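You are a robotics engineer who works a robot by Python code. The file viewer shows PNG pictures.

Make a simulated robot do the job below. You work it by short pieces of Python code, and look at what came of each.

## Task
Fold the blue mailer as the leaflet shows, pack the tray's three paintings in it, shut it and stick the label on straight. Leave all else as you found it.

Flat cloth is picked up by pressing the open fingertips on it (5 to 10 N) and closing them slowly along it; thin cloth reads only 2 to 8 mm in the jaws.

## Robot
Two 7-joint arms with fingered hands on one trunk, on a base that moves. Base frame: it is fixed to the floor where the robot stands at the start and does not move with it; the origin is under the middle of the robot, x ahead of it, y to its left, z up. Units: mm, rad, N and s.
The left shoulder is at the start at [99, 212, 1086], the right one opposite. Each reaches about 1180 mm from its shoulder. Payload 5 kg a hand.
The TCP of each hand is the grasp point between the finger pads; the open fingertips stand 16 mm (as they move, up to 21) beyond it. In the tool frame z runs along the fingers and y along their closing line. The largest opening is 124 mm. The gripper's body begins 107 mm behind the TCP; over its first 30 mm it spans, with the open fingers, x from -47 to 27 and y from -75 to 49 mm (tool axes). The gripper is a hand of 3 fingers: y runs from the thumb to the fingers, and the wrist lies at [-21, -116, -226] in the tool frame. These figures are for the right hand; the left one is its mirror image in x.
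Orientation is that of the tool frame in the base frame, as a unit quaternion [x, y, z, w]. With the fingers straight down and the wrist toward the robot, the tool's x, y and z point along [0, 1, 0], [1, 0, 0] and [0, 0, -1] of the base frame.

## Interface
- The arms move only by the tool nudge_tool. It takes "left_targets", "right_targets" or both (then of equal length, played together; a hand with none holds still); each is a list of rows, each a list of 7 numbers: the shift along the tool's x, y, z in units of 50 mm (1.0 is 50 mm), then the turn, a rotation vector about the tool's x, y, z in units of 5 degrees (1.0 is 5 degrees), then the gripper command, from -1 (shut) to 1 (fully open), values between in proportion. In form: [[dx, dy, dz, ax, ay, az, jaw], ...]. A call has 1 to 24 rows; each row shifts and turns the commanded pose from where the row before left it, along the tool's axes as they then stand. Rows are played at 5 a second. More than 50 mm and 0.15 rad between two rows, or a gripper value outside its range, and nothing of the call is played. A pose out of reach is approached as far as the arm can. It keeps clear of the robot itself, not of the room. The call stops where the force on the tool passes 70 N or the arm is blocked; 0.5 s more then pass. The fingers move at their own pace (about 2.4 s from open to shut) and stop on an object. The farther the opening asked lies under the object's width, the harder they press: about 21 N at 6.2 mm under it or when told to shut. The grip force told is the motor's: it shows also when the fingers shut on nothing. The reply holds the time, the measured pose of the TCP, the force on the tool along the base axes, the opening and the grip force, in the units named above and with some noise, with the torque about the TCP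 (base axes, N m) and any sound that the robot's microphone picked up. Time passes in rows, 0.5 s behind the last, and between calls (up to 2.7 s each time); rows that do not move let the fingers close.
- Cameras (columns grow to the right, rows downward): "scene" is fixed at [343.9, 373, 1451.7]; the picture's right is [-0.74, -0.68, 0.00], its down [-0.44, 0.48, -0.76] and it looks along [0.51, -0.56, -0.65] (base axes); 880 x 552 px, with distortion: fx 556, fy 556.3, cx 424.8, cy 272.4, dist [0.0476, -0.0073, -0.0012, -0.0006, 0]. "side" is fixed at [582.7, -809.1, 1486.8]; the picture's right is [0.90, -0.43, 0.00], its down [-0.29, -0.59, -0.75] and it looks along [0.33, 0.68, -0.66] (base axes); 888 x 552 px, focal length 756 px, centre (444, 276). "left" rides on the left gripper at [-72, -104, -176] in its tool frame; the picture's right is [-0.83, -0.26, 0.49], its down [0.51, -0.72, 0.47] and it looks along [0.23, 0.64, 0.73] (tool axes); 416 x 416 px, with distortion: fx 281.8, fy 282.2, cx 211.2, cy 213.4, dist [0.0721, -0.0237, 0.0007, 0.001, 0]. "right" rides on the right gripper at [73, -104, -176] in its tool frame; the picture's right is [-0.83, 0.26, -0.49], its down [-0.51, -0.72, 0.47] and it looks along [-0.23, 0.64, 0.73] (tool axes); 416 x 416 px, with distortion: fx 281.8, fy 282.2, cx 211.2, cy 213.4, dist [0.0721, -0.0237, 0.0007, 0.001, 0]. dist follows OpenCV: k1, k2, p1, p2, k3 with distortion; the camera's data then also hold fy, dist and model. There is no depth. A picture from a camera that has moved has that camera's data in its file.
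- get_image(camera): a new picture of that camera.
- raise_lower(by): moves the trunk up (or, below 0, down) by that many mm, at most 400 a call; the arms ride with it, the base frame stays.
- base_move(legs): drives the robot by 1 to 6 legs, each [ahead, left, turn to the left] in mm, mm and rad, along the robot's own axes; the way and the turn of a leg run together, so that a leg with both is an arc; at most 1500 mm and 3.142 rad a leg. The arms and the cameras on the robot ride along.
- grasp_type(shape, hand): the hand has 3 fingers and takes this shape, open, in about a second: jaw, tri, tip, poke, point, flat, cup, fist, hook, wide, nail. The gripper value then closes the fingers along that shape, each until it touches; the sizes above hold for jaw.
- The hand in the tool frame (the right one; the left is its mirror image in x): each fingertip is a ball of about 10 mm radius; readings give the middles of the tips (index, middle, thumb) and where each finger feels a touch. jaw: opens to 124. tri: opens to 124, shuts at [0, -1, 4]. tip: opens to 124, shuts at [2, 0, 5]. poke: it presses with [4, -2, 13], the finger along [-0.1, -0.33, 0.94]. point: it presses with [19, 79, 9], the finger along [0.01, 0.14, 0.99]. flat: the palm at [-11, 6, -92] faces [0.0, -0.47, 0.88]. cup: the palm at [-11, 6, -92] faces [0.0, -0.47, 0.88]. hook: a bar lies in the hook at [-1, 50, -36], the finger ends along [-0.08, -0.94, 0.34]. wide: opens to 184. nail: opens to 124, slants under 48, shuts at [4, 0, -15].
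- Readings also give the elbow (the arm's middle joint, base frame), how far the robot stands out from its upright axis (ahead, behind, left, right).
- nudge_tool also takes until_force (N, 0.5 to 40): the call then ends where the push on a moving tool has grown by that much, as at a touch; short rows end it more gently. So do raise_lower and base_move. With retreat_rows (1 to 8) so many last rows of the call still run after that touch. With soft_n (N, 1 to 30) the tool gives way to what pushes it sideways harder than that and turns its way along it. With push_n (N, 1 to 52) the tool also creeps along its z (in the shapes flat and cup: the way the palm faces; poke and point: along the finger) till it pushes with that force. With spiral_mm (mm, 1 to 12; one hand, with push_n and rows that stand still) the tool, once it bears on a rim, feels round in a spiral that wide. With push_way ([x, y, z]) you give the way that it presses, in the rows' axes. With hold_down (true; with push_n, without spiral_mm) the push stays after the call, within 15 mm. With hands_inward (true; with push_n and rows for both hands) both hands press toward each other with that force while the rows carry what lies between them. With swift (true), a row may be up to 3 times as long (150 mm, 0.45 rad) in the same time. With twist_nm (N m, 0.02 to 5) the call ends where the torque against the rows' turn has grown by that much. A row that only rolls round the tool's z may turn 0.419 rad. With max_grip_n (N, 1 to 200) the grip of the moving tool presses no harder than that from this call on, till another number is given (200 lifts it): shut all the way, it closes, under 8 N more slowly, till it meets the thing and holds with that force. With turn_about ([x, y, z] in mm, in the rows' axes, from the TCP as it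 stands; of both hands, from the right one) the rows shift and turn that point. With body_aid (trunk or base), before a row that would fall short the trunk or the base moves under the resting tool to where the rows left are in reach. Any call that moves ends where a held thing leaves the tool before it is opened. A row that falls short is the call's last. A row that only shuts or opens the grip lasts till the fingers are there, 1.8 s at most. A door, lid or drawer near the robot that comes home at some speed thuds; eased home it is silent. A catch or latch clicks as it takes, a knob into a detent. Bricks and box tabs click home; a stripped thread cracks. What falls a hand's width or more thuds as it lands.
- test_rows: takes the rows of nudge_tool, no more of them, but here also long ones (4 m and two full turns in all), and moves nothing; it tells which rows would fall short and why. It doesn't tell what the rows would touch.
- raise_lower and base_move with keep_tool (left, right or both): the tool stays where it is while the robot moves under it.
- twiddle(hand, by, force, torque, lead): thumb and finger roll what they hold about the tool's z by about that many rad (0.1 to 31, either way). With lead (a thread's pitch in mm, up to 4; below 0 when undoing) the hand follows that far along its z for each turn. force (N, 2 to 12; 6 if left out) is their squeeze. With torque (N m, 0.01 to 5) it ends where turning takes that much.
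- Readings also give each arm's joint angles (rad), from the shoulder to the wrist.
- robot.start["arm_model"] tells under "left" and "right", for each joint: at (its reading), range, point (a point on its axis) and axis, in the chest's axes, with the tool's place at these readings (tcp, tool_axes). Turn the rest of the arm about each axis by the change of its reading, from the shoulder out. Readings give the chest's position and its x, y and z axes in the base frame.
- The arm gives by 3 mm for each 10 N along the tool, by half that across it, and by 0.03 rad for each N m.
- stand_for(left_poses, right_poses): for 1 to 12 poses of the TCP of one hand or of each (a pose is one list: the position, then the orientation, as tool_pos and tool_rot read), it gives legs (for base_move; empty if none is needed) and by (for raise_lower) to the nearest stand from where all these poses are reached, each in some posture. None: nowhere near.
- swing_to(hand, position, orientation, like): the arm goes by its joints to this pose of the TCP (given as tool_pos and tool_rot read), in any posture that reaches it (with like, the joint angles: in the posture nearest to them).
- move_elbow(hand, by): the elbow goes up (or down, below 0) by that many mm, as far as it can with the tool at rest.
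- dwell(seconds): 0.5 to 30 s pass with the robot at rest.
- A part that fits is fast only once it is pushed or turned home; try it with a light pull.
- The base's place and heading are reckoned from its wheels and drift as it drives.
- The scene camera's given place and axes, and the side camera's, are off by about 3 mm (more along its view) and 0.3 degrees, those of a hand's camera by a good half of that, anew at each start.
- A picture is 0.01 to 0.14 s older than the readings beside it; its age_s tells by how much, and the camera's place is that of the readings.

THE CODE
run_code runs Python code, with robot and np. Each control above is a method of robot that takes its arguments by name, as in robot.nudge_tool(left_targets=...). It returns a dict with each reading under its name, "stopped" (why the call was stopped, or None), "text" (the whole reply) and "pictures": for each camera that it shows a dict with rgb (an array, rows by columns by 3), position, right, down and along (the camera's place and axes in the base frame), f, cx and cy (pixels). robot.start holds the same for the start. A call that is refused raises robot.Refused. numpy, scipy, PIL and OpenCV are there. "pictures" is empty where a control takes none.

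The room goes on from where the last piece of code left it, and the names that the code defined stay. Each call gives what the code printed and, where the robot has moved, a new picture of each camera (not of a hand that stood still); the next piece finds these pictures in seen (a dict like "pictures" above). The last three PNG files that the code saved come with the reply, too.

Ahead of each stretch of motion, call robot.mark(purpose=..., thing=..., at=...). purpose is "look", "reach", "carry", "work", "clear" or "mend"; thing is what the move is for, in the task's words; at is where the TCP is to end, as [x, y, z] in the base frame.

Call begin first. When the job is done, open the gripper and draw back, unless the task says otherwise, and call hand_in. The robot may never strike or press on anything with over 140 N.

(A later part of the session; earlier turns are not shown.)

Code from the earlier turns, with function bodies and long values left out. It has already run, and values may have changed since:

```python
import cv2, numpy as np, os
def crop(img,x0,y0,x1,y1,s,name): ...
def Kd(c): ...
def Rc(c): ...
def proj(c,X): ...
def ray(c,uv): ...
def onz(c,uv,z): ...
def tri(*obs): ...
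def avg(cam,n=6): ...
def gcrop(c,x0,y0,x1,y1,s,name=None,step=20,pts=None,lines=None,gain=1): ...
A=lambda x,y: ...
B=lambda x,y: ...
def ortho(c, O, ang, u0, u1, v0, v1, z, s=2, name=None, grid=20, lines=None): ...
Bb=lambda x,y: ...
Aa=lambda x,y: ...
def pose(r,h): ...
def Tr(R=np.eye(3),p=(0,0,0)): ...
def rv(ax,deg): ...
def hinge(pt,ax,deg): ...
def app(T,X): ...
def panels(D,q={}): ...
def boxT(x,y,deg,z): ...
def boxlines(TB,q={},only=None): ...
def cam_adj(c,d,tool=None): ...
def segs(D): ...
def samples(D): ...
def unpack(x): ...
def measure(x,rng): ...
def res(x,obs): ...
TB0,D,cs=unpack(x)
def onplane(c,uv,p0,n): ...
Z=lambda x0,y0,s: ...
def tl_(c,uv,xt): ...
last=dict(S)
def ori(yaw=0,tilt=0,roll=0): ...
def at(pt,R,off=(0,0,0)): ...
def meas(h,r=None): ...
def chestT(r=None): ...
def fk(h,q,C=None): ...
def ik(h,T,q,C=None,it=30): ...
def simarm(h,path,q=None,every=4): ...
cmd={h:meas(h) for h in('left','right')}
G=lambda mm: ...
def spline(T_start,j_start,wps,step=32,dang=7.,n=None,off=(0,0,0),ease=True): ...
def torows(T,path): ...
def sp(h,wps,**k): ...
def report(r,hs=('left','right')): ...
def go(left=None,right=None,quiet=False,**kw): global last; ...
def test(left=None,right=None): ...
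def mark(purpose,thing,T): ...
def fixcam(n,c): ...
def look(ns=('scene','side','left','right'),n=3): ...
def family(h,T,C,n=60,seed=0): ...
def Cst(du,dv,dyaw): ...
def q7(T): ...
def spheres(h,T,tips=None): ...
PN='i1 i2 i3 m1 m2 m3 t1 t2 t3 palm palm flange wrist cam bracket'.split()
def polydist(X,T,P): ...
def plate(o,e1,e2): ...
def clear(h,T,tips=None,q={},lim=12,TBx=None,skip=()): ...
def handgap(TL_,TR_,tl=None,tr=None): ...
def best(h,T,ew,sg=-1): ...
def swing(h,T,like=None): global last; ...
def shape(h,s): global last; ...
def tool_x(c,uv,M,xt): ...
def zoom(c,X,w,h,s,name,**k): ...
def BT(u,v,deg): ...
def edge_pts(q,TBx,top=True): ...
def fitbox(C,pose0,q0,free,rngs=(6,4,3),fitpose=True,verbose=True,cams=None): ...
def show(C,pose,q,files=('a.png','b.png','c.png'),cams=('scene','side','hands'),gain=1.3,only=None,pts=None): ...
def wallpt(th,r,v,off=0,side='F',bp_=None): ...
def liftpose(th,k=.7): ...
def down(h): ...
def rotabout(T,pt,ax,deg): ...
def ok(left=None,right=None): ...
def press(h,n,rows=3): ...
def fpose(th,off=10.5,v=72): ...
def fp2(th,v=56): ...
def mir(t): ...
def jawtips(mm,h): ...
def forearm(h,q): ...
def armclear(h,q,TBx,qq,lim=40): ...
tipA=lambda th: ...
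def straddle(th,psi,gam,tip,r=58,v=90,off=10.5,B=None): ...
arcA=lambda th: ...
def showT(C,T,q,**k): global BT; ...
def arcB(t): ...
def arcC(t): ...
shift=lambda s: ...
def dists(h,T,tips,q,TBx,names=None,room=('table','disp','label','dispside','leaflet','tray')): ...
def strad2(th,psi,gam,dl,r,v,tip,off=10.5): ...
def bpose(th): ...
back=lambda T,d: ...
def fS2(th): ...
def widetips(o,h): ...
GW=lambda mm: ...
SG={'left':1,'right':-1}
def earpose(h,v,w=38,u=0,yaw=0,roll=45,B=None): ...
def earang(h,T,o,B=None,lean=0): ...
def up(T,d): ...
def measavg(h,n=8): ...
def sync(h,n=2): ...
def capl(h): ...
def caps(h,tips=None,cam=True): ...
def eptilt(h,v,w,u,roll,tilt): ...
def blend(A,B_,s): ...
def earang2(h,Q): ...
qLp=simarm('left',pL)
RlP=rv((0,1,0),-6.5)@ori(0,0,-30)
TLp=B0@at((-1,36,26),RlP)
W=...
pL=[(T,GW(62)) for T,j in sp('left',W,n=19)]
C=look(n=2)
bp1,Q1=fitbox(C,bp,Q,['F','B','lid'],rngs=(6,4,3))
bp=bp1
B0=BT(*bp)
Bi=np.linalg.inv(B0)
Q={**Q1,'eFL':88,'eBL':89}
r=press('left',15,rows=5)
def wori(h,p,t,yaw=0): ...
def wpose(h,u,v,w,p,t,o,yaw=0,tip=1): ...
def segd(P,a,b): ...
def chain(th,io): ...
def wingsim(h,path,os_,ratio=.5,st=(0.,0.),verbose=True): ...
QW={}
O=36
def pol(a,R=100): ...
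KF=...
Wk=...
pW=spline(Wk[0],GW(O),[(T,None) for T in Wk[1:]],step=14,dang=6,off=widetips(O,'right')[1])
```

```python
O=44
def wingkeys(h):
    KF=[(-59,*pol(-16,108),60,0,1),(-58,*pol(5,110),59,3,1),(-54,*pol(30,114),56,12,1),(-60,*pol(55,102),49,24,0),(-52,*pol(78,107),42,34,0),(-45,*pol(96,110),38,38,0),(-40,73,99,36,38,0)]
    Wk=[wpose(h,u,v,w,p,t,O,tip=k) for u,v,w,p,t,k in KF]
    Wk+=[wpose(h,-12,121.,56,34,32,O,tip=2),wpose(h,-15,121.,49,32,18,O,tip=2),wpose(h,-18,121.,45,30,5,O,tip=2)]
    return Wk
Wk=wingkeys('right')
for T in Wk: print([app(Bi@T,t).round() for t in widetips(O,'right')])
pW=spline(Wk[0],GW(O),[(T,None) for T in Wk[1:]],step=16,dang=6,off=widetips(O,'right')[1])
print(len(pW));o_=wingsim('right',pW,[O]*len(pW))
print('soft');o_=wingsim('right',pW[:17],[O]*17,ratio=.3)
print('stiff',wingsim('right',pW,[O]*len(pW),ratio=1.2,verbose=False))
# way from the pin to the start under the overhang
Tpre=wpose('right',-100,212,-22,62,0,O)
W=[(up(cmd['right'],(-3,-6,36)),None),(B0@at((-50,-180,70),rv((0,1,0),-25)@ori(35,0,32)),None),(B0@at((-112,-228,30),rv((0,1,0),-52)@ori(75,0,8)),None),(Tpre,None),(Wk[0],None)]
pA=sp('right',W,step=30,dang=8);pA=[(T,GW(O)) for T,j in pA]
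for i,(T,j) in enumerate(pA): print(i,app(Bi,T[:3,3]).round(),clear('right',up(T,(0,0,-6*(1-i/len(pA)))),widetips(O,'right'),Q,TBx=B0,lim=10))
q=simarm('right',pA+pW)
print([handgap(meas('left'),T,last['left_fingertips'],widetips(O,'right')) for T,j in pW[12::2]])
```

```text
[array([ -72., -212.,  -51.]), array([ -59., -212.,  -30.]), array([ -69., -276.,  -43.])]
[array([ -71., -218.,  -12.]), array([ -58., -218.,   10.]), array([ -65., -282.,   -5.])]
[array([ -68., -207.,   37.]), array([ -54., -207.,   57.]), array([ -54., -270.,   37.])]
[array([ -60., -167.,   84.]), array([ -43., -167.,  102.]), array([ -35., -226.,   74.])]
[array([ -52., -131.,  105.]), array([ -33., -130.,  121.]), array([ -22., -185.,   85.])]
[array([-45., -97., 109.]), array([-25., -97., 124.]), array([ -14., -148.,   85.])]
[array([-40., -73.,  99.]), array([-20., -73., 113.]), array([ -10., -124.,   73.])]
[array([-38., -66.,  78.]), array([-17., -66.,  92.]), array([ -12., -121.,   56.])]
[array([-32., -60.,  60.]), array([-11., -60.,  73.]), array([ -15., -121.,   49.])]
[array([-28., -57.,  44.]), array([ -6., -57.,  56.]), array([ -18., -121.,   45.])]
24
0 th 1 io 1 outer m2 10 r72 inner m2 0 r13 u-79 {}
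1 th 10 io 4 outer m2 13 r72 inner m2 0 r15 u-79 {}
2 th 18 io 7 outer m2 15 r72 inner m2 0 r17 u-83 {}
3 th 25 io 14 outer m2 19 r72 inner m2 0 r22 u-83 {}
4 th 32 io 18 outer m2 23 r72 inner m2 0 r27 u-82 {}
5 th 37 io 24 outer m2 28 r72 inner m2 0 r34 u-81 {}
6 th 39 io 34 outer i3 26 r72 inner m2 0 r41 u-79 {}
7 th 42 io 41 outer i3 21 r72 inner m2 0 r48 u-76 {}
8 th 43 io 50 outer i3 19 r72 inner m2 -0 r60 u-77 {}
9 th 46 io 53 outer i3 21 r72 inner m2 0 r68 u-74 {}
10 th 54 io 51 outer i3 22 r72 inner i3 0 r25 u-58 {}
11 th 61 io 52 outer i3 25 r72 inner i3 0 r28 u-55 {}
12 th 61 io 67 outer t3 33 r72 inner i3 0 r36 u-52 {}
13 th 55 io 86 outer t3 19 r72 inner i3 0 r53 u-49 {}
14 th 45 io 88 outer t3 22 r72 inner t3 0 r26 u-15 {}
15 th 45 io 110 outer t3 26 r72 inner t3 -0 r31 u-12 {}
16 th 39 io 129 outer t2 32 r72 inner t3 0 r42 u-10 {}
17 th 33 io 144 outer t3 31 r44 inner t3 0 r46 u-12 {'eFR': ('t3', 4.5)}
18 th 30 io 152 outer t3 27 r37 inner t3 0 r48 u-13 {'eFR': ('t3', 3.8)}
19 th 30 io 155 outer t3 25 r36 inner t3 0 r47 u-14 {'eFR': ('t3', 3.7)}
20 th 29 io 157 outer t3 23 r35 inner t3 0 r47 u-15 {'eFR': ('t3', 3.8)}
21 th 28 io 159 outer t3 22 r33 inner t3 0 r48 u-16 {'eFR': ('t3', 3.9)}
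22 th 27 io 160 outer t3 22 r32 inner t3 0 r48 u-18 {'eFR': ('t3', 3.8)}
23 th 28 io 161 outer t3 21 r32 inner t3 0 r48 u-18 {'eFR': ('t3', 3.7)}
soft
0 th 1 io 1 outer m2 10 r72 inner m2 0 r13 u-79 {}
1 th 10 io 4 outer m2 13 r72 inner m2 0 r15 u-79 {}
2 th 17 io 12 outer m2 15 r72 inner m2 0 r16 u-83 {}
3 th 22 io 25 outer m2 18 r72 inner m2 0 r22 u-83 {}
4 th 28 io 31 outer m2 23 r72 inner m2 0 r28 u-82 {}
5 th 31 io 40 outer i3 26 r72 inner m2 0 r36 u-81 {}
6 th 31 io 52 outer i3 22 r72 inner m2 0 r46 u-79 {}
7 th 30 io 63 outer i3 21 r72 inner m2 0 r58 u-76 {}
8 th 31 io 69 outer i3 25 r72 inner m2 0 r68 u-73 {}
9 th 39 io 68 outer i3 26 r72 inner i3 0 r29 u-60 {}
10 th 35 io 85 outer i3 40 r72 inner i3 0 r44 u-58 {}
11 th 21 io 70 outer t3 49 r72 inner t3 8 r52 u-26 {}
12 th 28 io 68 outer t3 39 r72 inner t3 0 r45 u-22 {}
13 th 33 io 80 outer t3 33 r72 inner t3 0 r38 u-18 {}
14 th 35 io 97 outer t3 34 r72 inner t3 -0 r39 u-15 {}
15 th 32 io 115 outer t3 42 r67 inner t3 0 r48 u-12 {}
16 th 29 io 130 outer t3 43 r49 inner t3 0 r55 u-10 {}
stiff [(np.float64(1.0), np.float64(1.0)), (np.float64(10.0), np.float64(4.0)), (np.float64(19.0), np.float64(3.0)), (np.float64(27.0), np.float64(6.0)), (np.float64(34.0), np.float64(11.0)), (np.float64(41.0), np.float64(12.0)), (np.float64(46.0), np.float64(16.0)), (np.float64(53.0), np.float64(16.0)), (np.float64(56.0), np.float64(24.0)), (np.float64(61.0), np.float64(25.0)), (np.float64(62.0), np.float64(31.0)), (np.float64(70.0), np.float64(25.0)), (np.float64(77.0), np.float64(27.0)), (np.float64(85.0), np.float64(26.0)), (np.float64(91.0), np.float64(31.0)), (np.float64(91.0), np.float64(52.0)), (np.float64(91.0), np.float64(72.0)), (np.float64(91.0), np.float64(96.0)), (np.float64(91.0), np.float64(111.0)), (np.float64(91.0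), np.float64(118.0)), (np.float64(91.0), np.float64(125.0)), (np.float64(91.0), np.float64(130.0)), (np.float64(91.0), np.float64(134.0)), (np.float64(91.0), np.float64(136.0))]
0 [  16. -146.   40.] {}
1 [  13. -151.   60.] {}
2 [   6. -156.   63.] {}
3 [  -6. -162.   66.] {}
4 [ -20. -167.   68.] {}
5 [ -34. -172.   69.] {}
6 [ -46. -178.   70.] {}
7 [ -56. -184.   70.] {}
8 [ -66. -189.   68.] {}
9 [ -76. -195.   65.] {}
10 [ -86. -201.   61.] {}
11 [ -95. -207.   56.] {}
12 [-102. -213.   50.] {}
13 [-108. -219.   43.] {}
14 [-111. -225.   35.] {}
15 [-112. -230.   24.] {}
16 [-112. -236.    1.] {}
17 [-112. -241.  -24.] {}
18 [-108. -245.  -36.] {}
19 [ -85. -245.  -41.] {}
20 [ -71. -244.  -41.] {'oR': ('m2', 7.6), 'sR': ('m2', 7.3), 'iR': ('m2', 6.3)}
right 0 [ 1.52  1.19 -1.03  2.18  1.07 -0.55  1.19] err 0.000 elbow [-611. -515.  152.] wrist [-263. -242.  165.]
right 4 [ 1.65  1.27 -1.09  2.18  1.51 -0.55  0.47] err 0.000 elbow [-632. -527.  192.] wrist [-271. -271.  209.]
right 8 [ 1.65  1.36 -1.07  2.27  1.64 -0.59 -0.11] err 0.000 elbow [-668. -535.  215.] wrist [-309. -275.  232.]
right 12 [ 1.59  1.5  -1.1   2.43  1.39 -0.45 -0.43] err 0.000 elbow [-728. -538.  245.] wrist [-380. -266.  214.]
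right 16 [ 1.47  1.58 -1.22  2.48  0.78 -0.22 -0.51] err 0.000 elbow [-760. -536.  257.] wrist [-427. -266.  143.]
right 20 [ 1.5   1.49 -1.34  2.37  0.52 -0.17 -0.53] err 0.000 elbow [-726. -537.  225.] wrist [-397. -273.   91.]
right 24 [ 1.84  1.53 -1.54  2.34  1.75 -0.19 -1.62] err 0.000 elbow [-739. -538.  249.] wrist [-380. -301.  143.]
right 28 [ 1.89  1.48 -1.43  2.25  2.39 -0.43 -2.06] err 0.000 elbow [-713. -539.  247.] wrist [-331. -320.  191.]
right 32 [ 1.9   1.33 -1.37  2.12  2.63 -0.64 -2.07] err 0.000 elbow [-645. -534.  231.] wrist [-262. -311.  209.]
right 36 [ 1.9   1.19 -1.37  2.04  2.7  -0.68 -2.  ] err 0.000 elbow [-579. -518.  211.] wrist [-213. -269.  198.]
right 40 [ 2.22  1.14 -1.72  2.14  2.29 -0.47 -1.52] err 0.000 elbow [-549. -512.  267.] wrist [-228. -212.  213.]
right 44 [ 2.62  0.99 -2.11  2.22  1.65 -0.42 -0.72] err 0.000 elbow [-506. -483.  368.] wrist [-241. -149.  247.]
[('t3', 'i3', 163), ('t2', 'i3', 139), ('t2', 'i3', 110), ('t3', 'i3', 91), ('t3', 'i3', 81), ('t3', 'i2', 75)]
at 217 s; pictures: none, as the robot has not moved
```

```python
O=46
def wingkeys(h):
    KF=[(-60,D['b']+62,-29,60,16,1,22),(-58,*pol(8,64),58,17,1,26),(-53,*pol(42,68),53,21,1,36),(-61,*pol(62,52),47,26,0,O),(-55,121.,53,43,30,0,O),(-48,119.5,92,40,40,0,O),(-44,104,107,38,44,0,O),(-40,79,102,36,42,0,O)]
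    Wk=[(wpose(h,u,v,w,p,t,o,tip=k),GW(o)) for u,v,w,p,t,k,o in KF]
    Wk+=[(wpose(h,*a,O,tip=2),GW(O)) for a in((-12,121.,54,34,32),(-15,121.,49,32,18),(-18,121.,45,30,5))]
    return Wk
Wk=wingkeys('right')
for T,j in Wk: print([app(Bi@T,t).round() for t in widetips((j+1)*92,'right')])
pW=spline(Wk[0][0],Wk[0][1],Wk[1:],step=15,dang=6,off=widetips(O,'right')[1])
os_=[(j+1)*92 for T,j in pW]
print(len(pW));o_=wingsim('right',pW,os_)
for ra in(.3,1.2): print(ra,[(int(a),int(b)) for a,b in wingsim('right',pW,os_,ratio=ra,verbose=False)])
print(clear('right',Wk[0][0],widetips(22,'right'),Q,TBx=B0,lim=25))
Tpre=wpose('right',-96,178,-20,60,16,22)
W=[(up(cmd['right'],(-3,-6,36)),None),(B0@at((-48,-172,66),rv((0,1,0),-25)@ori(35,5,32)),None),(B0@at((-104,-198,26),rv((0,1,0),-50)@ori(75,13,8)),None),(Tpre,None),(Wk[0][0],None)]
pA=sp('right',W,step=30,dang=8);pA=[(T,GW(22)) for T,j in pA]
for i,(T,j) in enumerate(pA):
    c=clear('right',up(T,(0,0,-6*(1-i/len(pA)))),widetips(22,'right'),Q,TBx=B0,lim=10)
    if c: print(i,app(Bi,T[:3,3]).round(),c)
q=simarm('right',pA+pW);print(len(pA))
```

```text
[array([ -73., -171.,  -50.]), array([ -60., -170.,  -29.]), array([ -60., -211.,  -48.])]
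[array([ -72., -172.,  -12.]), array([ -58., -172.,    9.]), array([ -57., -216.,  -11.])]
[array([ -68., -159.,   26.]), array([ -53., -159.,   46.]), array([ -48., -212.,   22.])]
[array([ -61., -133.,   46.]), array([ -44., -133.,   64.]), array([ -35., -193.,   34.])]
[array([ -55., -121.,   53.]), array([ -36., -121.,   70.]), array([ -27., -179.,   36.])]
[array([ -48., -120.,   92.]), array([ -29., -119.,  108.]), array([ -15., -171.,   66.])]
[array([ -44., -104.,  107.]), array([ -24., -104.,  122.]), array([  -9., -153.,   77.])]
[array([-40., -79., 102.]), array([-20., -79., 116.]), array([  -7., -129.,   72.])]
[array([-38., -64.,  77.]), array([-17., -64.,  91.]), array([ -12., -121.,   54.])]
[array([-33., -58.,  60.]), array([-11., -58.,  73.]), array([ -15., -121.,   49.])]
[array([-28., -55.,  44.]), array([ -6., -55.,  56.]), array([ -18., -121.,   45.])]
22
0 th 2 io 0 outer m2 1 r56 inner m2 14 r0 u-78 {}
1 th 18 io 0 outer m2 0 r55 inner m2 14 r0 u-77 {}
2 th 33 io 0 outer m2 0 r58 inner m2 12 r0 u-81 {}
3 th 47 io 0 outer m2 0 r64 inner m2 7 r0 u-79 {}
4 th 59 io 0 outer m2 0 r71 inner m2 1 r0 u-83 {}
5 th 69 io 1 outer m2 2 r72 inner m2 0 r2 u-78 {}
6 th 78 io 16 outer m2 2 r72 inner m2 0 r6 u-74 {}
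7 th 87 io 10 outer m3 3 r72 inner m2 0 r2 u-56 {}
8 th 90 io 10 outer m3 0 r72 inner m2 0 r9 u-50 {'eFR': ('i3', 4.3)}
9 th 90 io 10 outer i3 0 r72 inner m3 2 r8 u-32 {'eFR': ('i3', 4.5)}
10 th 87 io 23 outer i3 7 r72 inner i3 0 r7 u-49 {}
11 th 84 io 37 outer i3 19 r72 inner i3 0 r21 u-46 {}
12 th 82 io 56 outer t3 18 r72 inner i3 0 r32 u-43 {}
13 th 81 io 74 outer t3 2 r72 inner i3 0 r41 u-41 {}
14 th 87 io 79 outer t3 1 r70 inner i3 0 r38 u-40 {}
15 th 90 io 98 outer t3 0 r58 inner i3 1 r36 u-39 {'eFR': ('t3', 4.8)}
16 th 91 io 110 outer t3 0 r52 inner i3 0 r38 u-37 {'eFR': ('t3', 3.7)}
17 th 91 io 117 outer t3 0 r50 inner i3 1 r42 u-35 {'eFR': ('t3', 3.6)}
18 th 91 io 123 outer t3 0 r49 inner i3 1 r45 u-32 {'eFR': ('t3', 3.8)}
19 th 91 io 128 outer t3 0 r47 inner i3 -0 r49 u-30 {'eFR': ('t3', 3.9)}
20 th 91 io 132 outer t3 0 r45 inner i3 -0 r53 u-29 {'eFR': ('t3', 3.8)}
21 th 91 io 134 outer t3 0 r45 inner i3 0 r54 u-28 {'eFR': ('t3', 3.7)}
0.3 [(2, 0), (18, 0), (33, 0), (47, 0), (59, 0), (69, 1), (78, 16), (87, 10), (90, 10), (90, 10), (86, 31), (75, 63), (68, 80), (79, 77), (87, 79), (90, 98), (91, 110), (91, 117), (91, 123), (91, 128), (91, 132), (91, 134)]
1.2 [(2, 0), (18, 0), (33, 0), (47, 0), (59, 0), (69, 1), (79, 7), (87, 7), (90, 8), (90, 5), (89, 8), (89, 18), (91, 32), (91, 55), (91, 73), (91, 97), (91, 110), (91, 117), (91, 123), (91, 128), (91, 132), (91, 134)]
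{'oR': ('m2', 3.9), 'sR': ('m2', 12.7), 'iR': ('m2', 17.2)}
16 [-104. -199.  -20.] {'oR': ('m3', 7.2)}
18 [ -80. -195.  -42.] {'oR': ('m2', 9.9)}
19 [ -67. -192.  -43.] {'oR': ('m2', 4.2)}
right 0 [ 1.52  1.19 -1.03  2.18  1.07 -0.55  1.19] err 0.000 elbow [-611. -515.  152.] wrist [-263. -242.  166.]
right 4 [ 1.63  1.29 -1.1   2.2   1.46 -0.47  0.47] err 0.000 elbow [-640. -528.  192.] wrist [-281. -269.  198.]
right 8 [ 1.59  1.39 -1.08  2.29  1.69 -0.42 -0.26] err 0.000 elbow [-682. -536.  214.] wrist [-322. -278.  204.]
right 12 [ 1.47  1.5  -1.08  2.38  1.88 -0.26 -1.05] err 0.000 elbow [-730. -538.  237.] wrist [-375. -281.  174.]
right 16 [ 1.21  1.49 -1.02  2.35  2.47 -0.19 -2.35] err 0.000 elbow [-736. -536.  220.] wrist [-393. -285.   95.]
right 20 [ 1.28  1.4  -1.07  2.26  2.36 -0.23 -2.36] err 0.000 elbow [-706. -532.  187.] wrist [-357. -283.   77.]
right 24 [ 1.45  1.4  -1.08  2.25  2.32 -0.39 -2.11] err 0.000 elbow [-696. -535.  204.] wrist [-330. -294.  141.]
right 28 [ 1.54  1.25 -1.05  2.1   2.45 -0.66 -1.96] err 0.000 elbow [-631. -523.  171.] wrist [-254. -291.  166.]
right 32 [ 1.55  1.13 -0.98  1.98  2.64 -0.84 -1.99] err 0.000 elbow [-588. -508.  145.] wrist [-200. -295.  177.]
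right 36 [ 1.78  1.13 -1.23  2.1   2.26 -0.62 -1.57] err 0.000 elbow [-564. -509.  182.] wrist [-220. -230.  198.]
right 40 [ 2.1   1.07 -1.51  2.21  1.57 -0.68 -0.77] err 0.000 elbow [-519. -500.  244.] wrist [-240. -156.  244.]
right 41 [ 2.12  1.05 -1.52  2.22  1.52 -0.7  -0.71] err 0.000 elbow [-513. -497.  247.] wrist [-241. -148.  248.]
20
at 217 s; pictures: none, as the robot has not moved
```

```python
Tpre=wpose('right',-103,178,-20,60,16,22)
Tu=up(Wk[0][0],(0,0,2))
W=[(up(cmd['right'],(-3,-6,38)),None),(B0@at((-52,-172,68),rv((0,1,0),-25)@ori(35,5,32)),None),(B0@at((-112,-198,30),rv((0,1,0),-50)@ori(75,13,8)),None),(Tpre,None),(Tu,None)]
pA=sp('right',W,step=30,dang=8);pA=[(T,GW(22)) for T,j in pA]
for i,(T,j) in enumerate(pA):
    c=clear('right',up(T,(0,0,-5)),widetips(22,'right'),Q,TBx=B0,lim=10)
    if c: print(i,app(Bi,T[:3,3]).round(),c)
good=ok(right=pA+pW);print(good)
if good:
    mark('reach','right side wall of the mailer',Tu)
    r=go(right=pA);report(r,['left'])
    C=look(n=2)
    bp1,Q1=fitbox(C,bp,Q,['F','B','lid','oR'],rngs=(6,4,3))
    show(C,bp1,Q1,files=('a.png','c.png'),cams=('scene','hands'))
```

```text
20 [ -67. -192.  -41.] {'oR': ('m2', 6.4)}
True
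t 221.3 stopped: None ["right joints allow a turn about the tool's z of: [2.269, -3.665]"]
  right tcp [-194.  -118.7  -45.3] off [ 1.7  1.  -5. ] 0.5deg F [-0.8  0.5  0. ] open 21.1 0.0 elbow [-706. -529.  172.] q [1.182, 1.375, -0.993, 2.26, 2.286, -0.218, -2.32]
     tips [[-196.4, -96.8, -51.8], [-185.2, -98.2, -30.1], [-186.8, -139.9, -50.8]] {"right joints allow a turn about the tool's z of": [2.269, -3.665]}
t 221.3 stopped: None ["right joints allow a turn about the tool's z of: [2.269, -3.665]"]
  left tcp [-112.8  102.9   24.5] off [ 0.7 -1.4  0.3] 0.3deg F [-0.3 -1.4 14.7] open 61.8 0.0 elbow [-307.  671.  108.] q [1.621, 0.941, -1.112, 2.354, 0.632, -1.196, 1.623]
     tips [[-73.1, 90.1, 28.0], [-71.2, 110.6, 16.8], [-154.6, 104.0, 16.6]] {'left_still pressing with': 15, 'left_touch': [None, None, [8.1, -45.4, 15.3]]}
pose [-113.75   66.36   -4.35] {'F': (86.7, 88), 'B': (86.1, 25), 'lid': (1.1, 7), 'oR': (-0.6, 28)} n 505 med 0.26
at 221 s; pictures: scene, right, side, a.png, c.png
```

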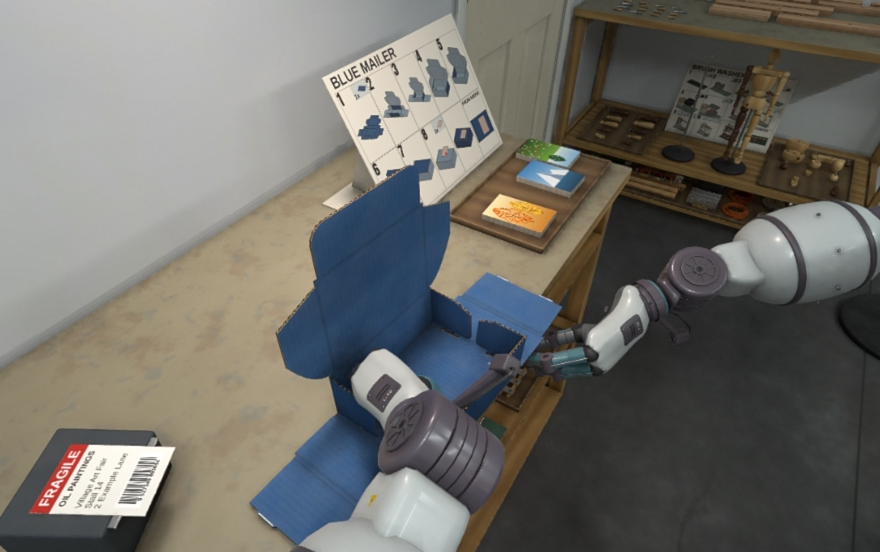

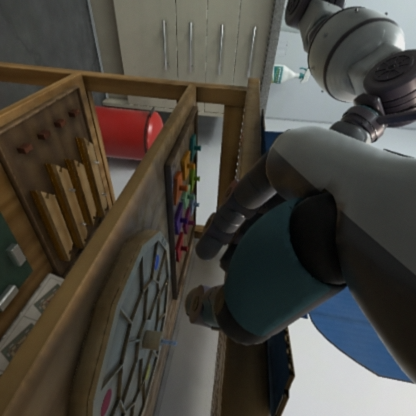

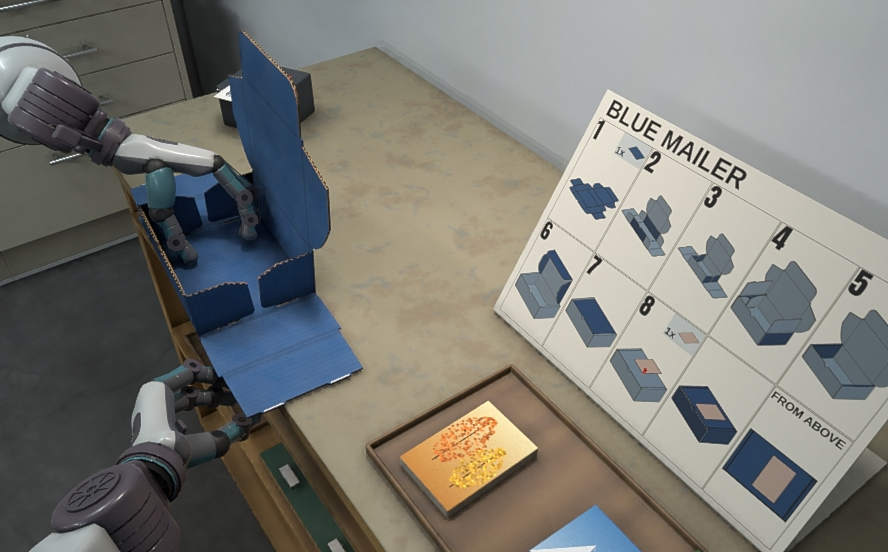

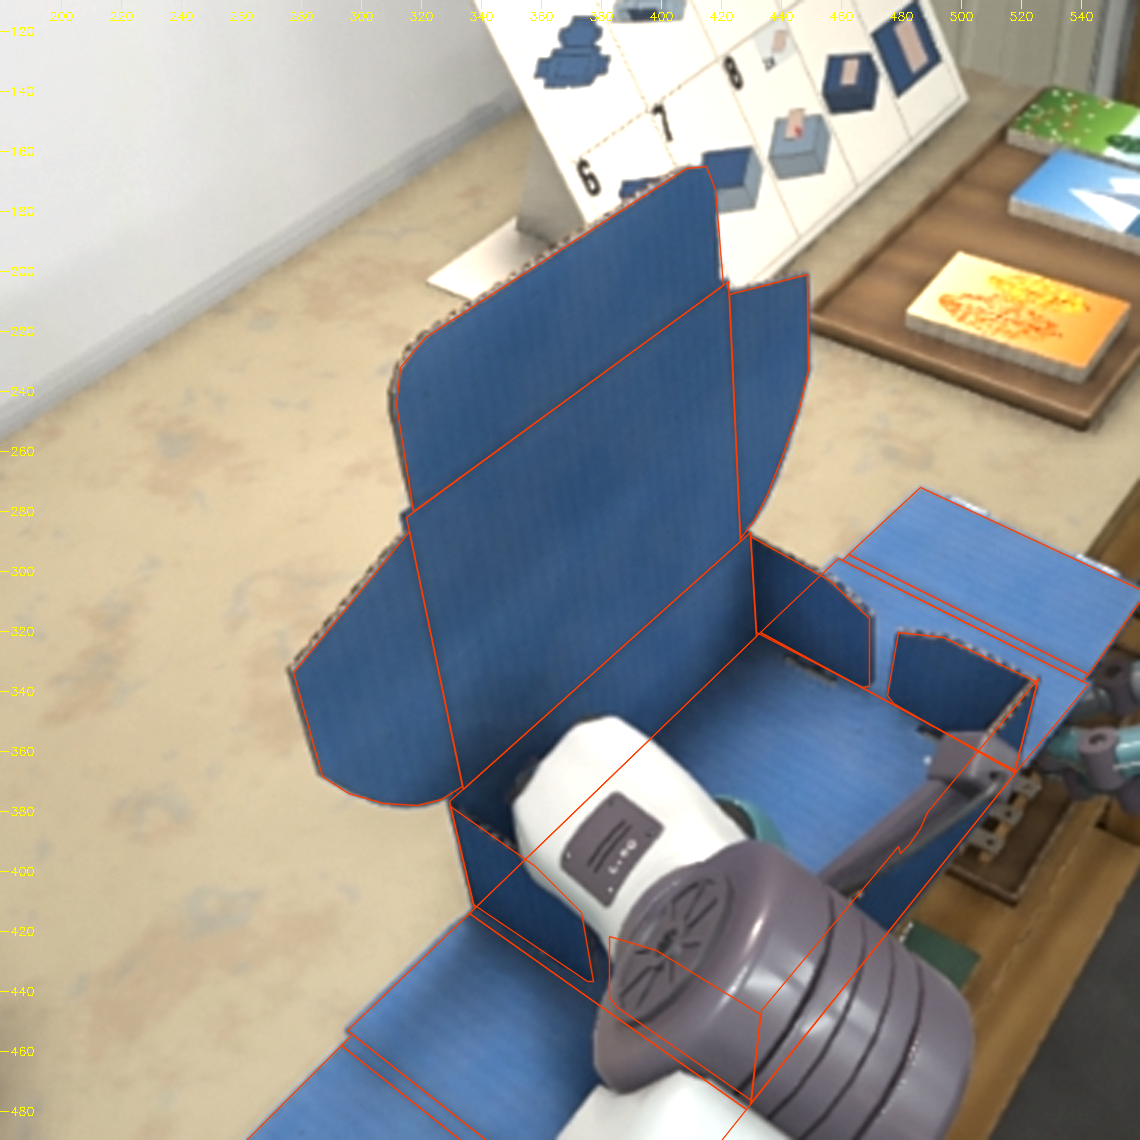

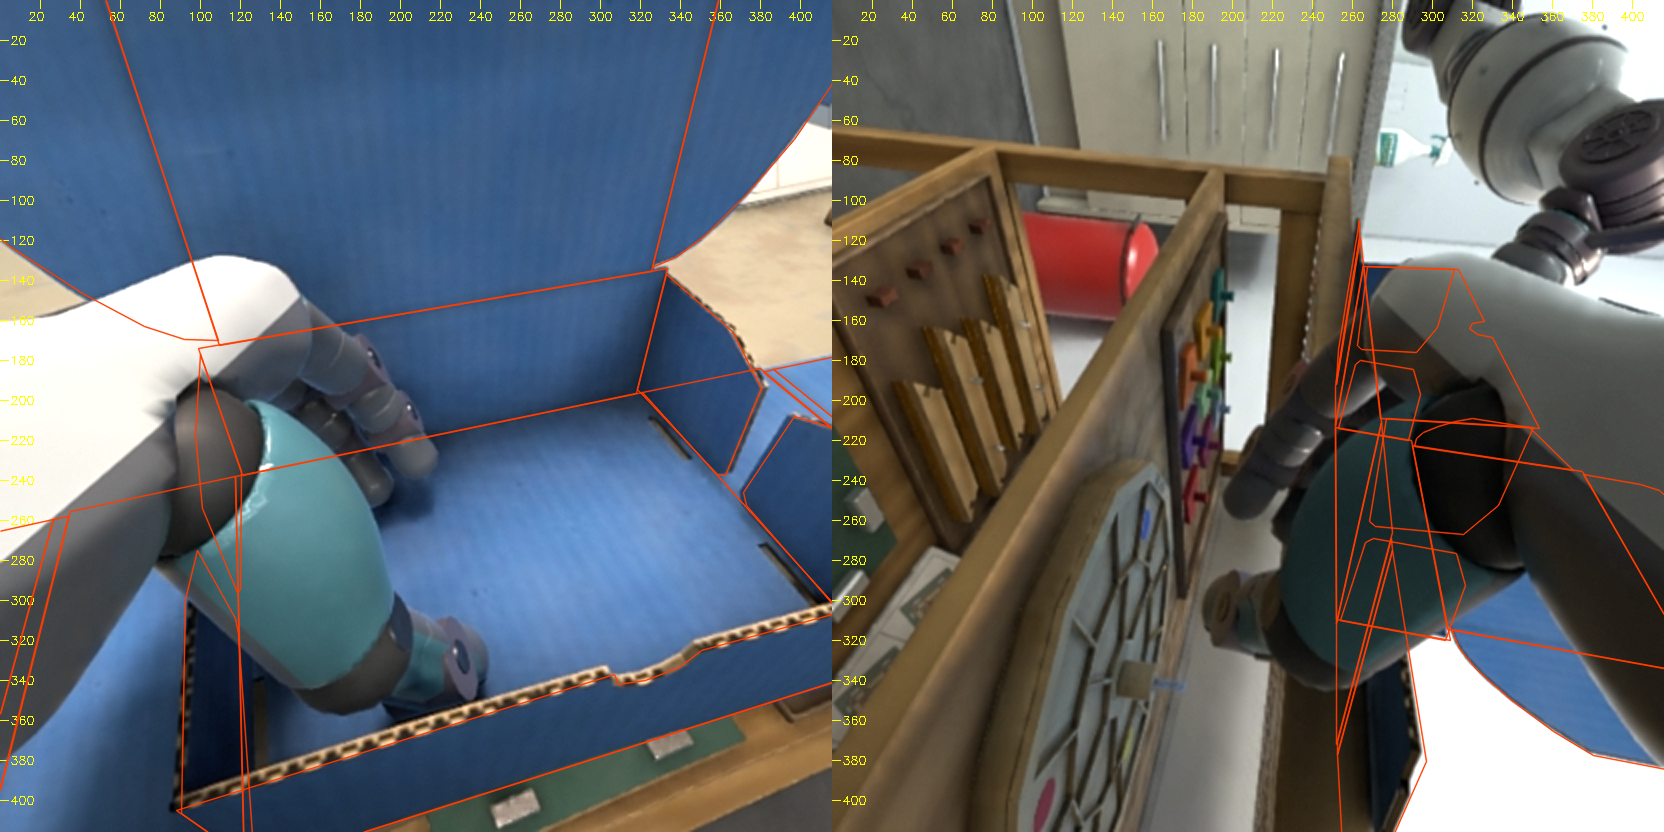

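```python
cmd['right']=up(cmd['right'],(1.2,.7,-5))
bp=bp1;B0=BT(*bp);Bi=np.linalg.inv(B0)
Wk=wingkeys('right')
p1=spline(cmd['right'],GW(22),Wk[1:5],step=13,dang=6,off=widetips(O,'right')[1]);print(len(p1))
mark('work','right side wall of the mailer',Wk[-1][0])
r=go(right=p1);report(r,['left'])
C=look(n=2)
bp1,Q1=fitbox(C,bp,{**Q,'oR':88,'iR':8},['F','B','lid','oR','iR'],rngs=(8,6,4,3))
show(C,bp1,Q1)
```

```text
12
t 224.2 stopped: None ["right joints allow a turn about the tool's z of: [1.745, -3.142]"]
  right tcp [-167.9  -82.4   52.1] off [-2.9 -0.4  1.2] 0.6deg F [-3.  -5.2  0.8] open 44.7 0.1 elbow [-635. -524.  160.] q [1.475, 1.248, -0.965, 2.129, 2.374, -0.649, -1.913]
     tips [[-178.8, -51.6, 55.2], [-164.0, -53.2, 70.9], [-156.2, -110.3, 37.4]] {'right_touch': [None, [-17.8, 46.1, 5.4], None], "right joints allow a turn about the tool's z of": [1.745, -3.142]}
t 224.2 stopped: None ["right joints allow a turn about the tool's z of: [1.745, -3.142]"]
  left tcp [-110.3  104.1   24.6] off [ 3.1 -0.2  0.4] 0.6deg F [ 6.5  1.8 14.5] open 61.8 0.1 elbow [-307.  674.  111.] q [1.627, 0.944, -1.108, 2.354, 0.63, -1.196, 1.618]
     tips [[-70.7, 91.3, 28.4], [-68.7, 111.8, 17.3], [-151.0, 106.2, 17.3]] {'left_still pressing with': 15, 'left_touch': [None, None, [8.5, -44.2, 14.8]]}
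pose [-100.82   77.91    6.05] {'F': (86.9, 137), 'B': (86.4, 23), 'lid': (1.4, 6), 'oR': (-32.6, 15), 'iR': (7.0, 1)} n 487 med 0.27
at 224 s; pictures: scene, right, side, a.png, b.png, c.png
```

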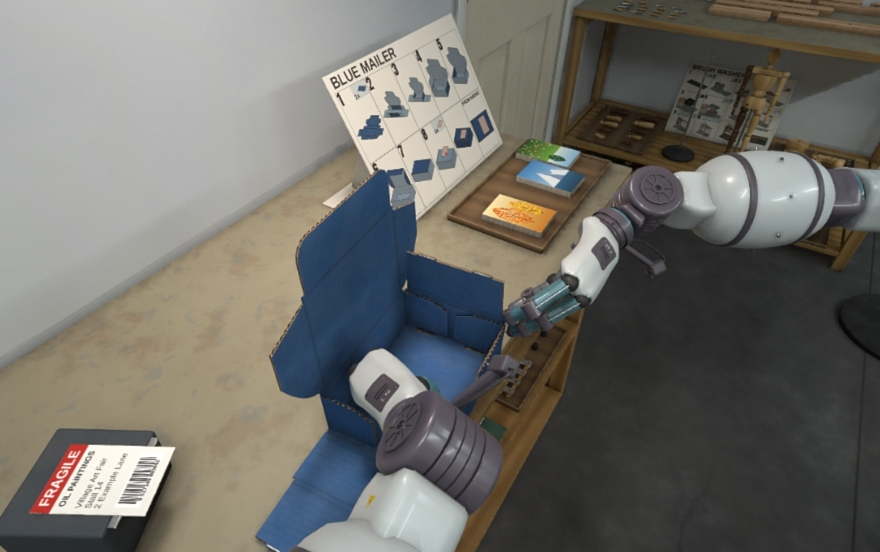

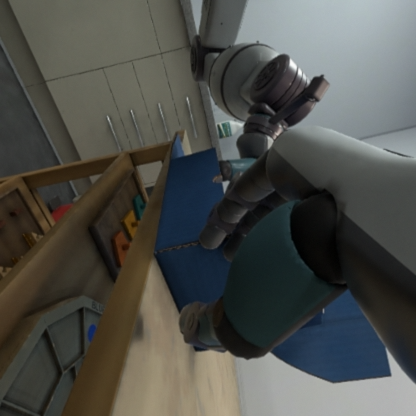

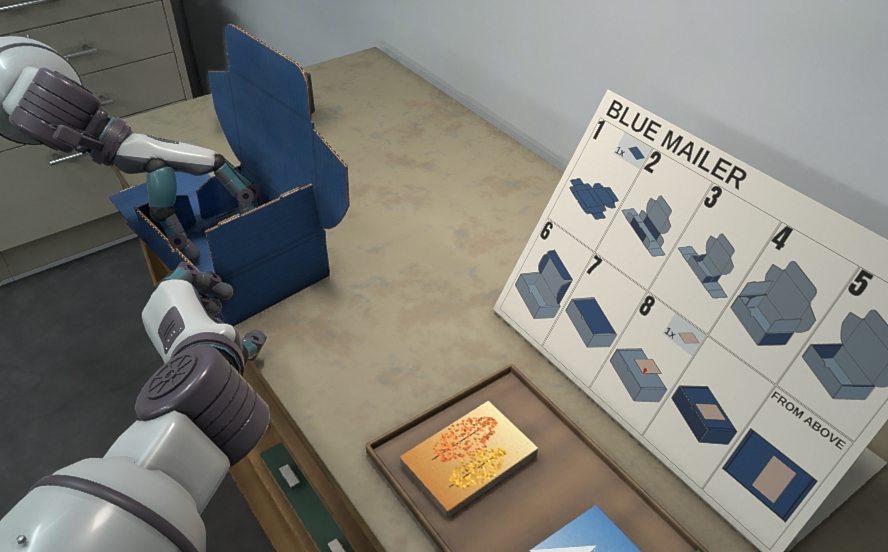

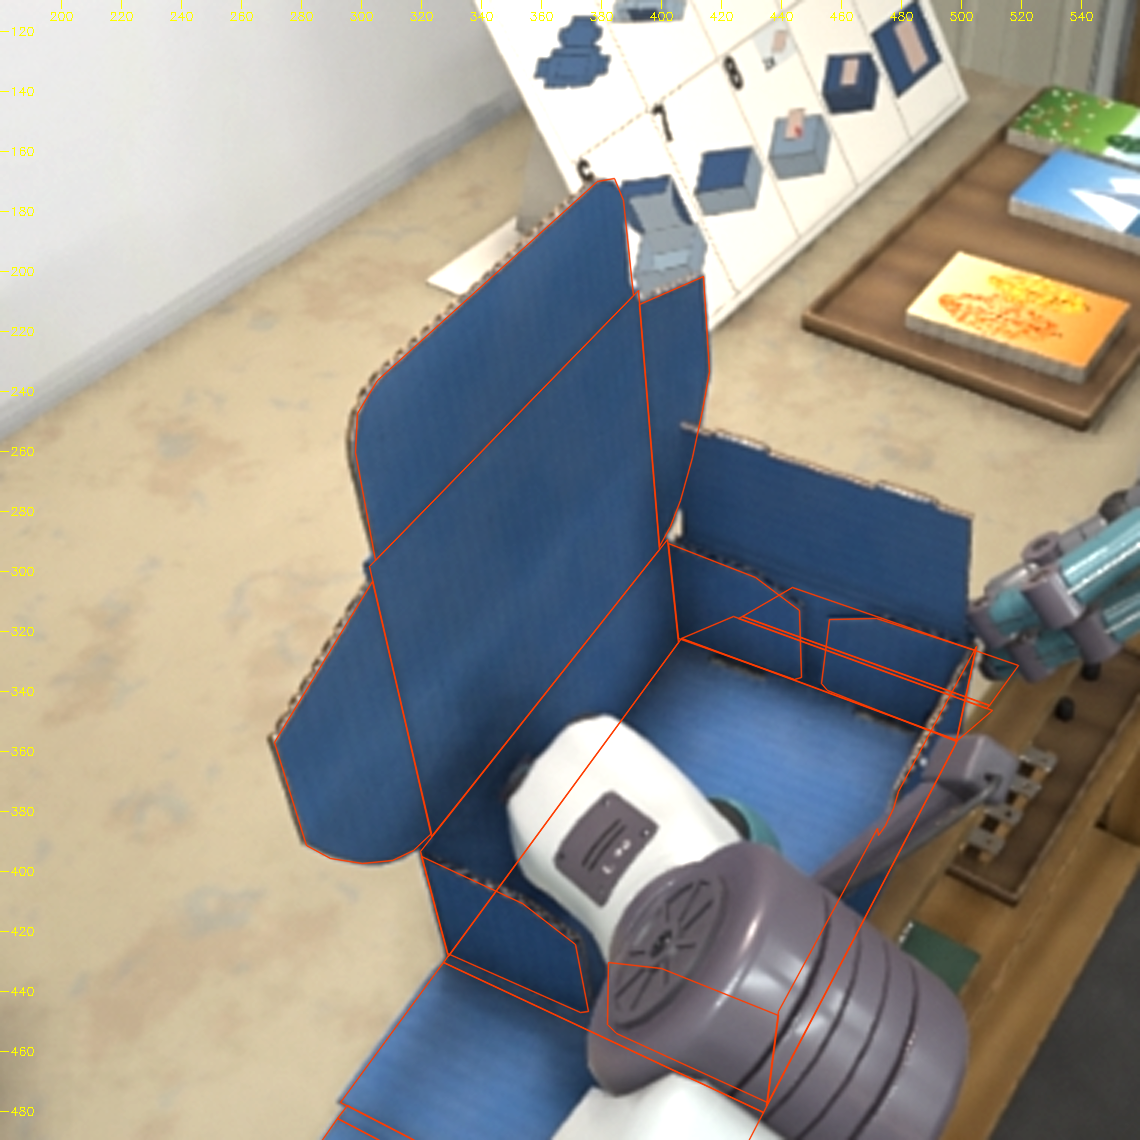

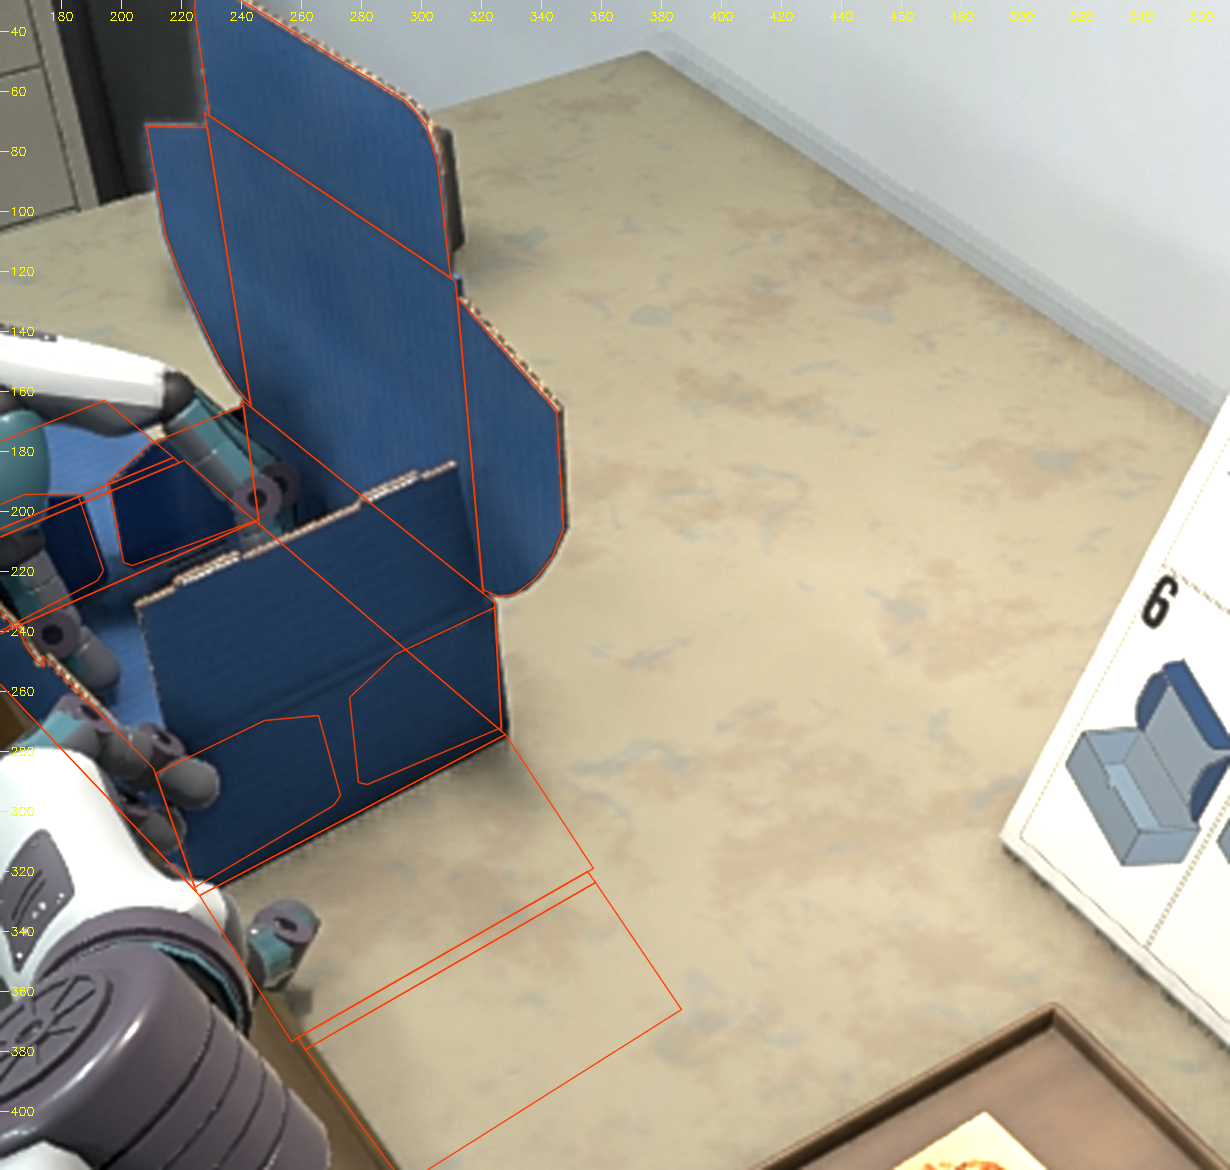

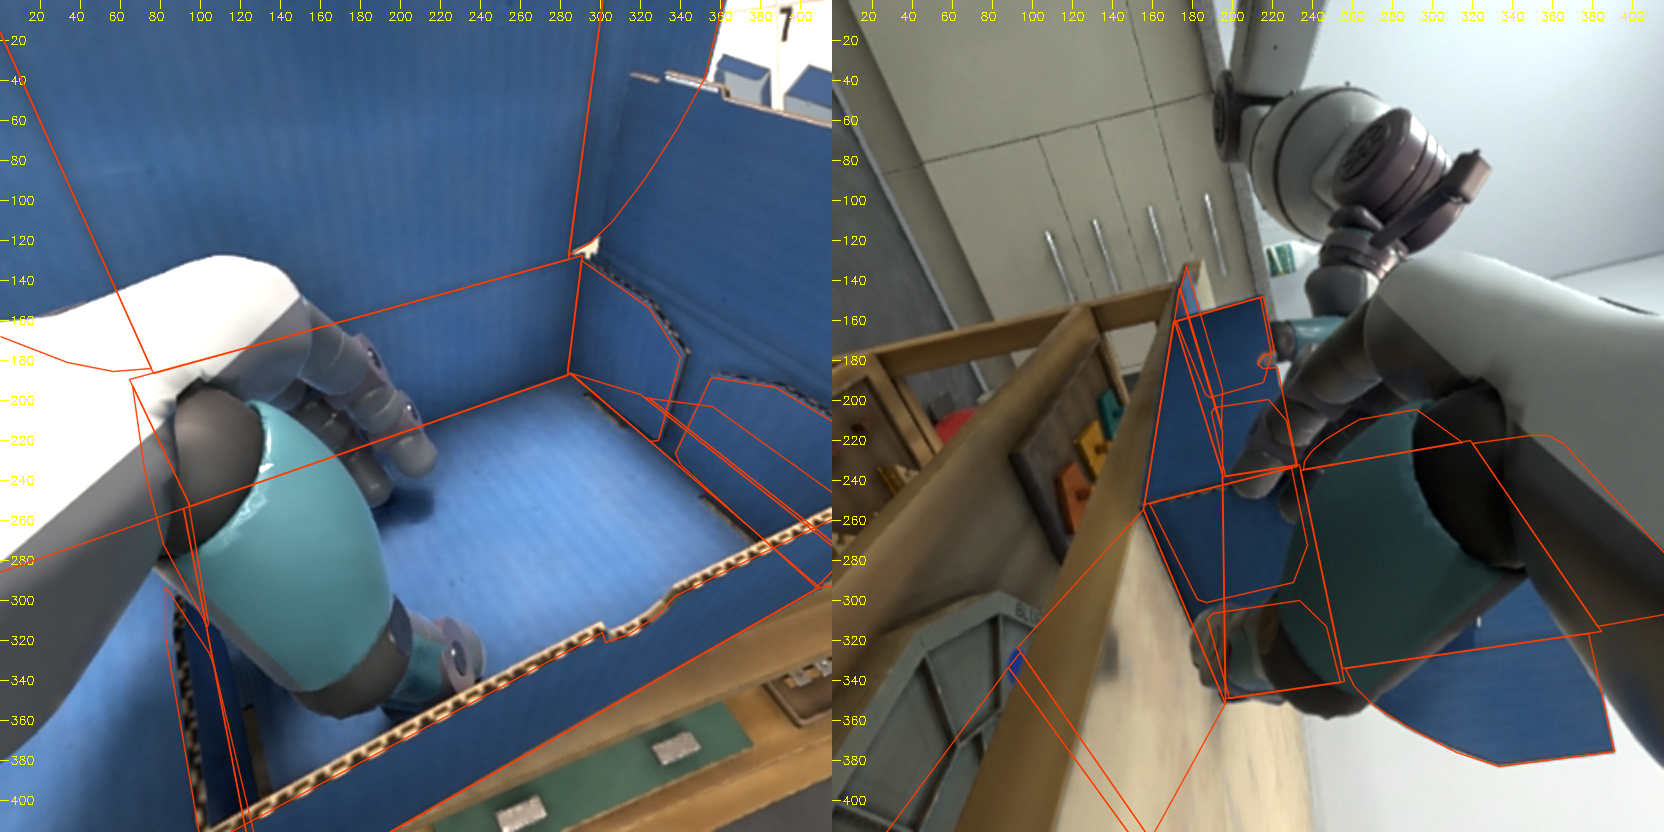

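```python
bp1,Q1=fitbox(C,bp1,{**Q1,'oR':90,'iR':4},['F','B','lid','iR'],rngs=(5,4,3))
bp=bp1+[-1.5,0,-.3];B0=BT(*bp);Bi=np.linalg.inv(B0);Q={**Q1,'oR':0,'iR':0}
print([app(Bi@meas('right'),t).round(1) for t in last['right_fingertips']],[app(Bi@meas('left'),t).round(1) for t in last['left_fingertips']])
K2=[(-80,127,56,42,37,0),(-62,126,60,40,44,0),(-50,122,90,38,46,0),(-44,105,106,37,46,0),(-40,79,102,36,43,0)]
Wk2=[(wpose('right',u,v,w,p,t,O,tip=k),GW(O)) for u,v,w,p,t,k in K2]+[(wpose('right',*a,O,tip=2),GW(O)) for a in((-12,121.5,54,34,32),(-15,121.5,49,32,18),(-18,121.5,45,30,5))]
p2=spline(cmd['right'],GW(O),Wk2,step=14,dang=6,off=widetips(O,'right')[1]);print(len(p2))
o_=wingsim('right',p2,[O]*len(p2),st=(91.,6.))
for i,(T,j) in enumerate(p2[:8]):
    X,rr,ID=spheres('right',Bi@T,widetips(O,'right'));print(i,[(PN[k],round(float((X[ID==k,1]+rr[ID==k]).max())),round(float(X[ID==k,0].min())),round(float(X[ID==k,0].max()))) for k in range(6)])
show(C,bp1,Q1,files=('c.png',),cams=('hands',))
```

```text
pose [-100.54   77.77    6.12] {'F': (86.7, 138), 'B': (86.6, 23), 'lid': (1.2, 5), 'iR': (4.1, 38)} n 574 med 0.25
[array([ -89.5, -120.9,   54.2]), array([ -75. , -124. ,   69.9]), array([ -73. , -181.6,   36.4])] [array([32.6, 10.3, 27.4]), array([36.6, 30.5, 16.3]), array([-45.9,  33.2,  16.3])]
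19
0 th 88 io 4 outer m3 1 r72 inner m3 1 r0 u-75 {'F': ('i3', 6.7), 'eFR': ('i3', 6.7)}
1 th 86 io 4 outer m3 1 r72 inner m3 0 r4 u-77 {}
2 th 85 io 6 outer m3 0 r72 inner m2 0 r10 u-77 {}
3 th 85 io 4 outer m3 0 r72 inner m3 1 r0 u-53 {}
4 th 86 io 4 outer m3 1 r72 inner m3 0 r0 u-41 {}
5 th 87 io 4 outer i3 1 r72 inner m3 1 r10 u-35 {}
6 th 86 io 17 outer i3 6 r72 inner i3 0 r7 u-51 {}
7 th 84 io 34 outer i3 16 r72 inner i3 0 r18 u-47 {}
8 th 82 io 51 outer t3 21 r72 inner i3 0 r29 u-44 {}
9 th 78 io 73 outer t3 4 r72 inner i3 0 r39 u-42 {}
10 th 85 io 73 outer t3 1 r72 inner i3 -0 r39 u-40 {}
11 th 88 io 84 outer t3 1 r66 inner i3 0 r37 u-39 {}
12 th 90 io 102 outer t3 0 r56 inner i3 0 r36 u-39 {'eFR': ('t3', 4.7)}
13 th 91 io 111 outer t3 1 r52 inner i3 0 r38 u-37 {'eFR': ('t3', 4.1)}
14 th 91 io 118 outer t3 1 r50 inner i3 1 r42 u-35 {'eFR': ('t3', 4.1)}
15 th 90 io 124 outer t3 0 r49 inner i3 1 r46 u-32 {'eFR': ('t3', 4.3)}
16 th 90 io 129 outer t3 0 r47 inner i3 0 r50 u-30 {'eFR': ('t3', 4.3)}
17 th 90 io 133 outer t3 0 r46 inner i3 0 r53 u-29 {'eFR': ('t3', 4.3)}
18 th 90 io 135 outer t3 0 r45 inner i3 1 r55 u-28 {'eFR': ('t3', 4.2)}
0 [('i1', -113, -155, -125), ('i2', -112, -125, -102), ('i3', -111, -102, -88), ('m1', -107, -140, -109), ('m2', -107, -109, -84), ('m3', -110, -84, -70)]
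1 [('i1', -120, -149, -122), ('i2', -116, -122, -99), ('i3', -114, -99, -86), ('m1', -113, -134, -106), ('m2', -113, -106, -82), ('m3', -114, -82, -67)]
2 [('i1', -127, -140, -116), ('i2', -120, -116, -94), ('i3', -116, -94, -81), ('m1', -119, -125, -101), ('m2', -115, -101, -77), ('m3', -116, -77, -63)]
3 [('i1', -131, -126, -105), ('i2', -122, -105, -84), ('i3', -116, -84, -72), ('m1', -124, -110, -91), ('m2', -117, -91, -67), ('m3', -116, -67, -53)]
4 [('i1', -134, -110, -92), ('i2', -122, -92, -72), ('i3', -115, -72, -61), ('m1', -127, -94, -77), ('m2', -118, -77, -55), ('m3', -115, -55, -41)]
5 [('i1', -133, -103, -86), ('i2', -121, -86, -66), ('i3', -114, -66, -55), ('m1', -127, -87, -71), ('m2', -117, -71, -49), ('m3', -114, -49, -35)]
6 [('i1', -132, -98, -81), ('i2', -120, -81, -62), ('i3', -112, -62, -51), ('m1', -125, -81, -66), ('m2', -115, -66, -44), ('m3', -112, -44, -31)]
7 [('i1', -126, -94, -77), ('i2', -114, -77, -58), ('i3', -106, -58, -47), ('m1', -120, -77, -61), ('m2', -109, -61, -40), ('m3', -106, -40, -27)]
at 224 s; pictures: c.png
```

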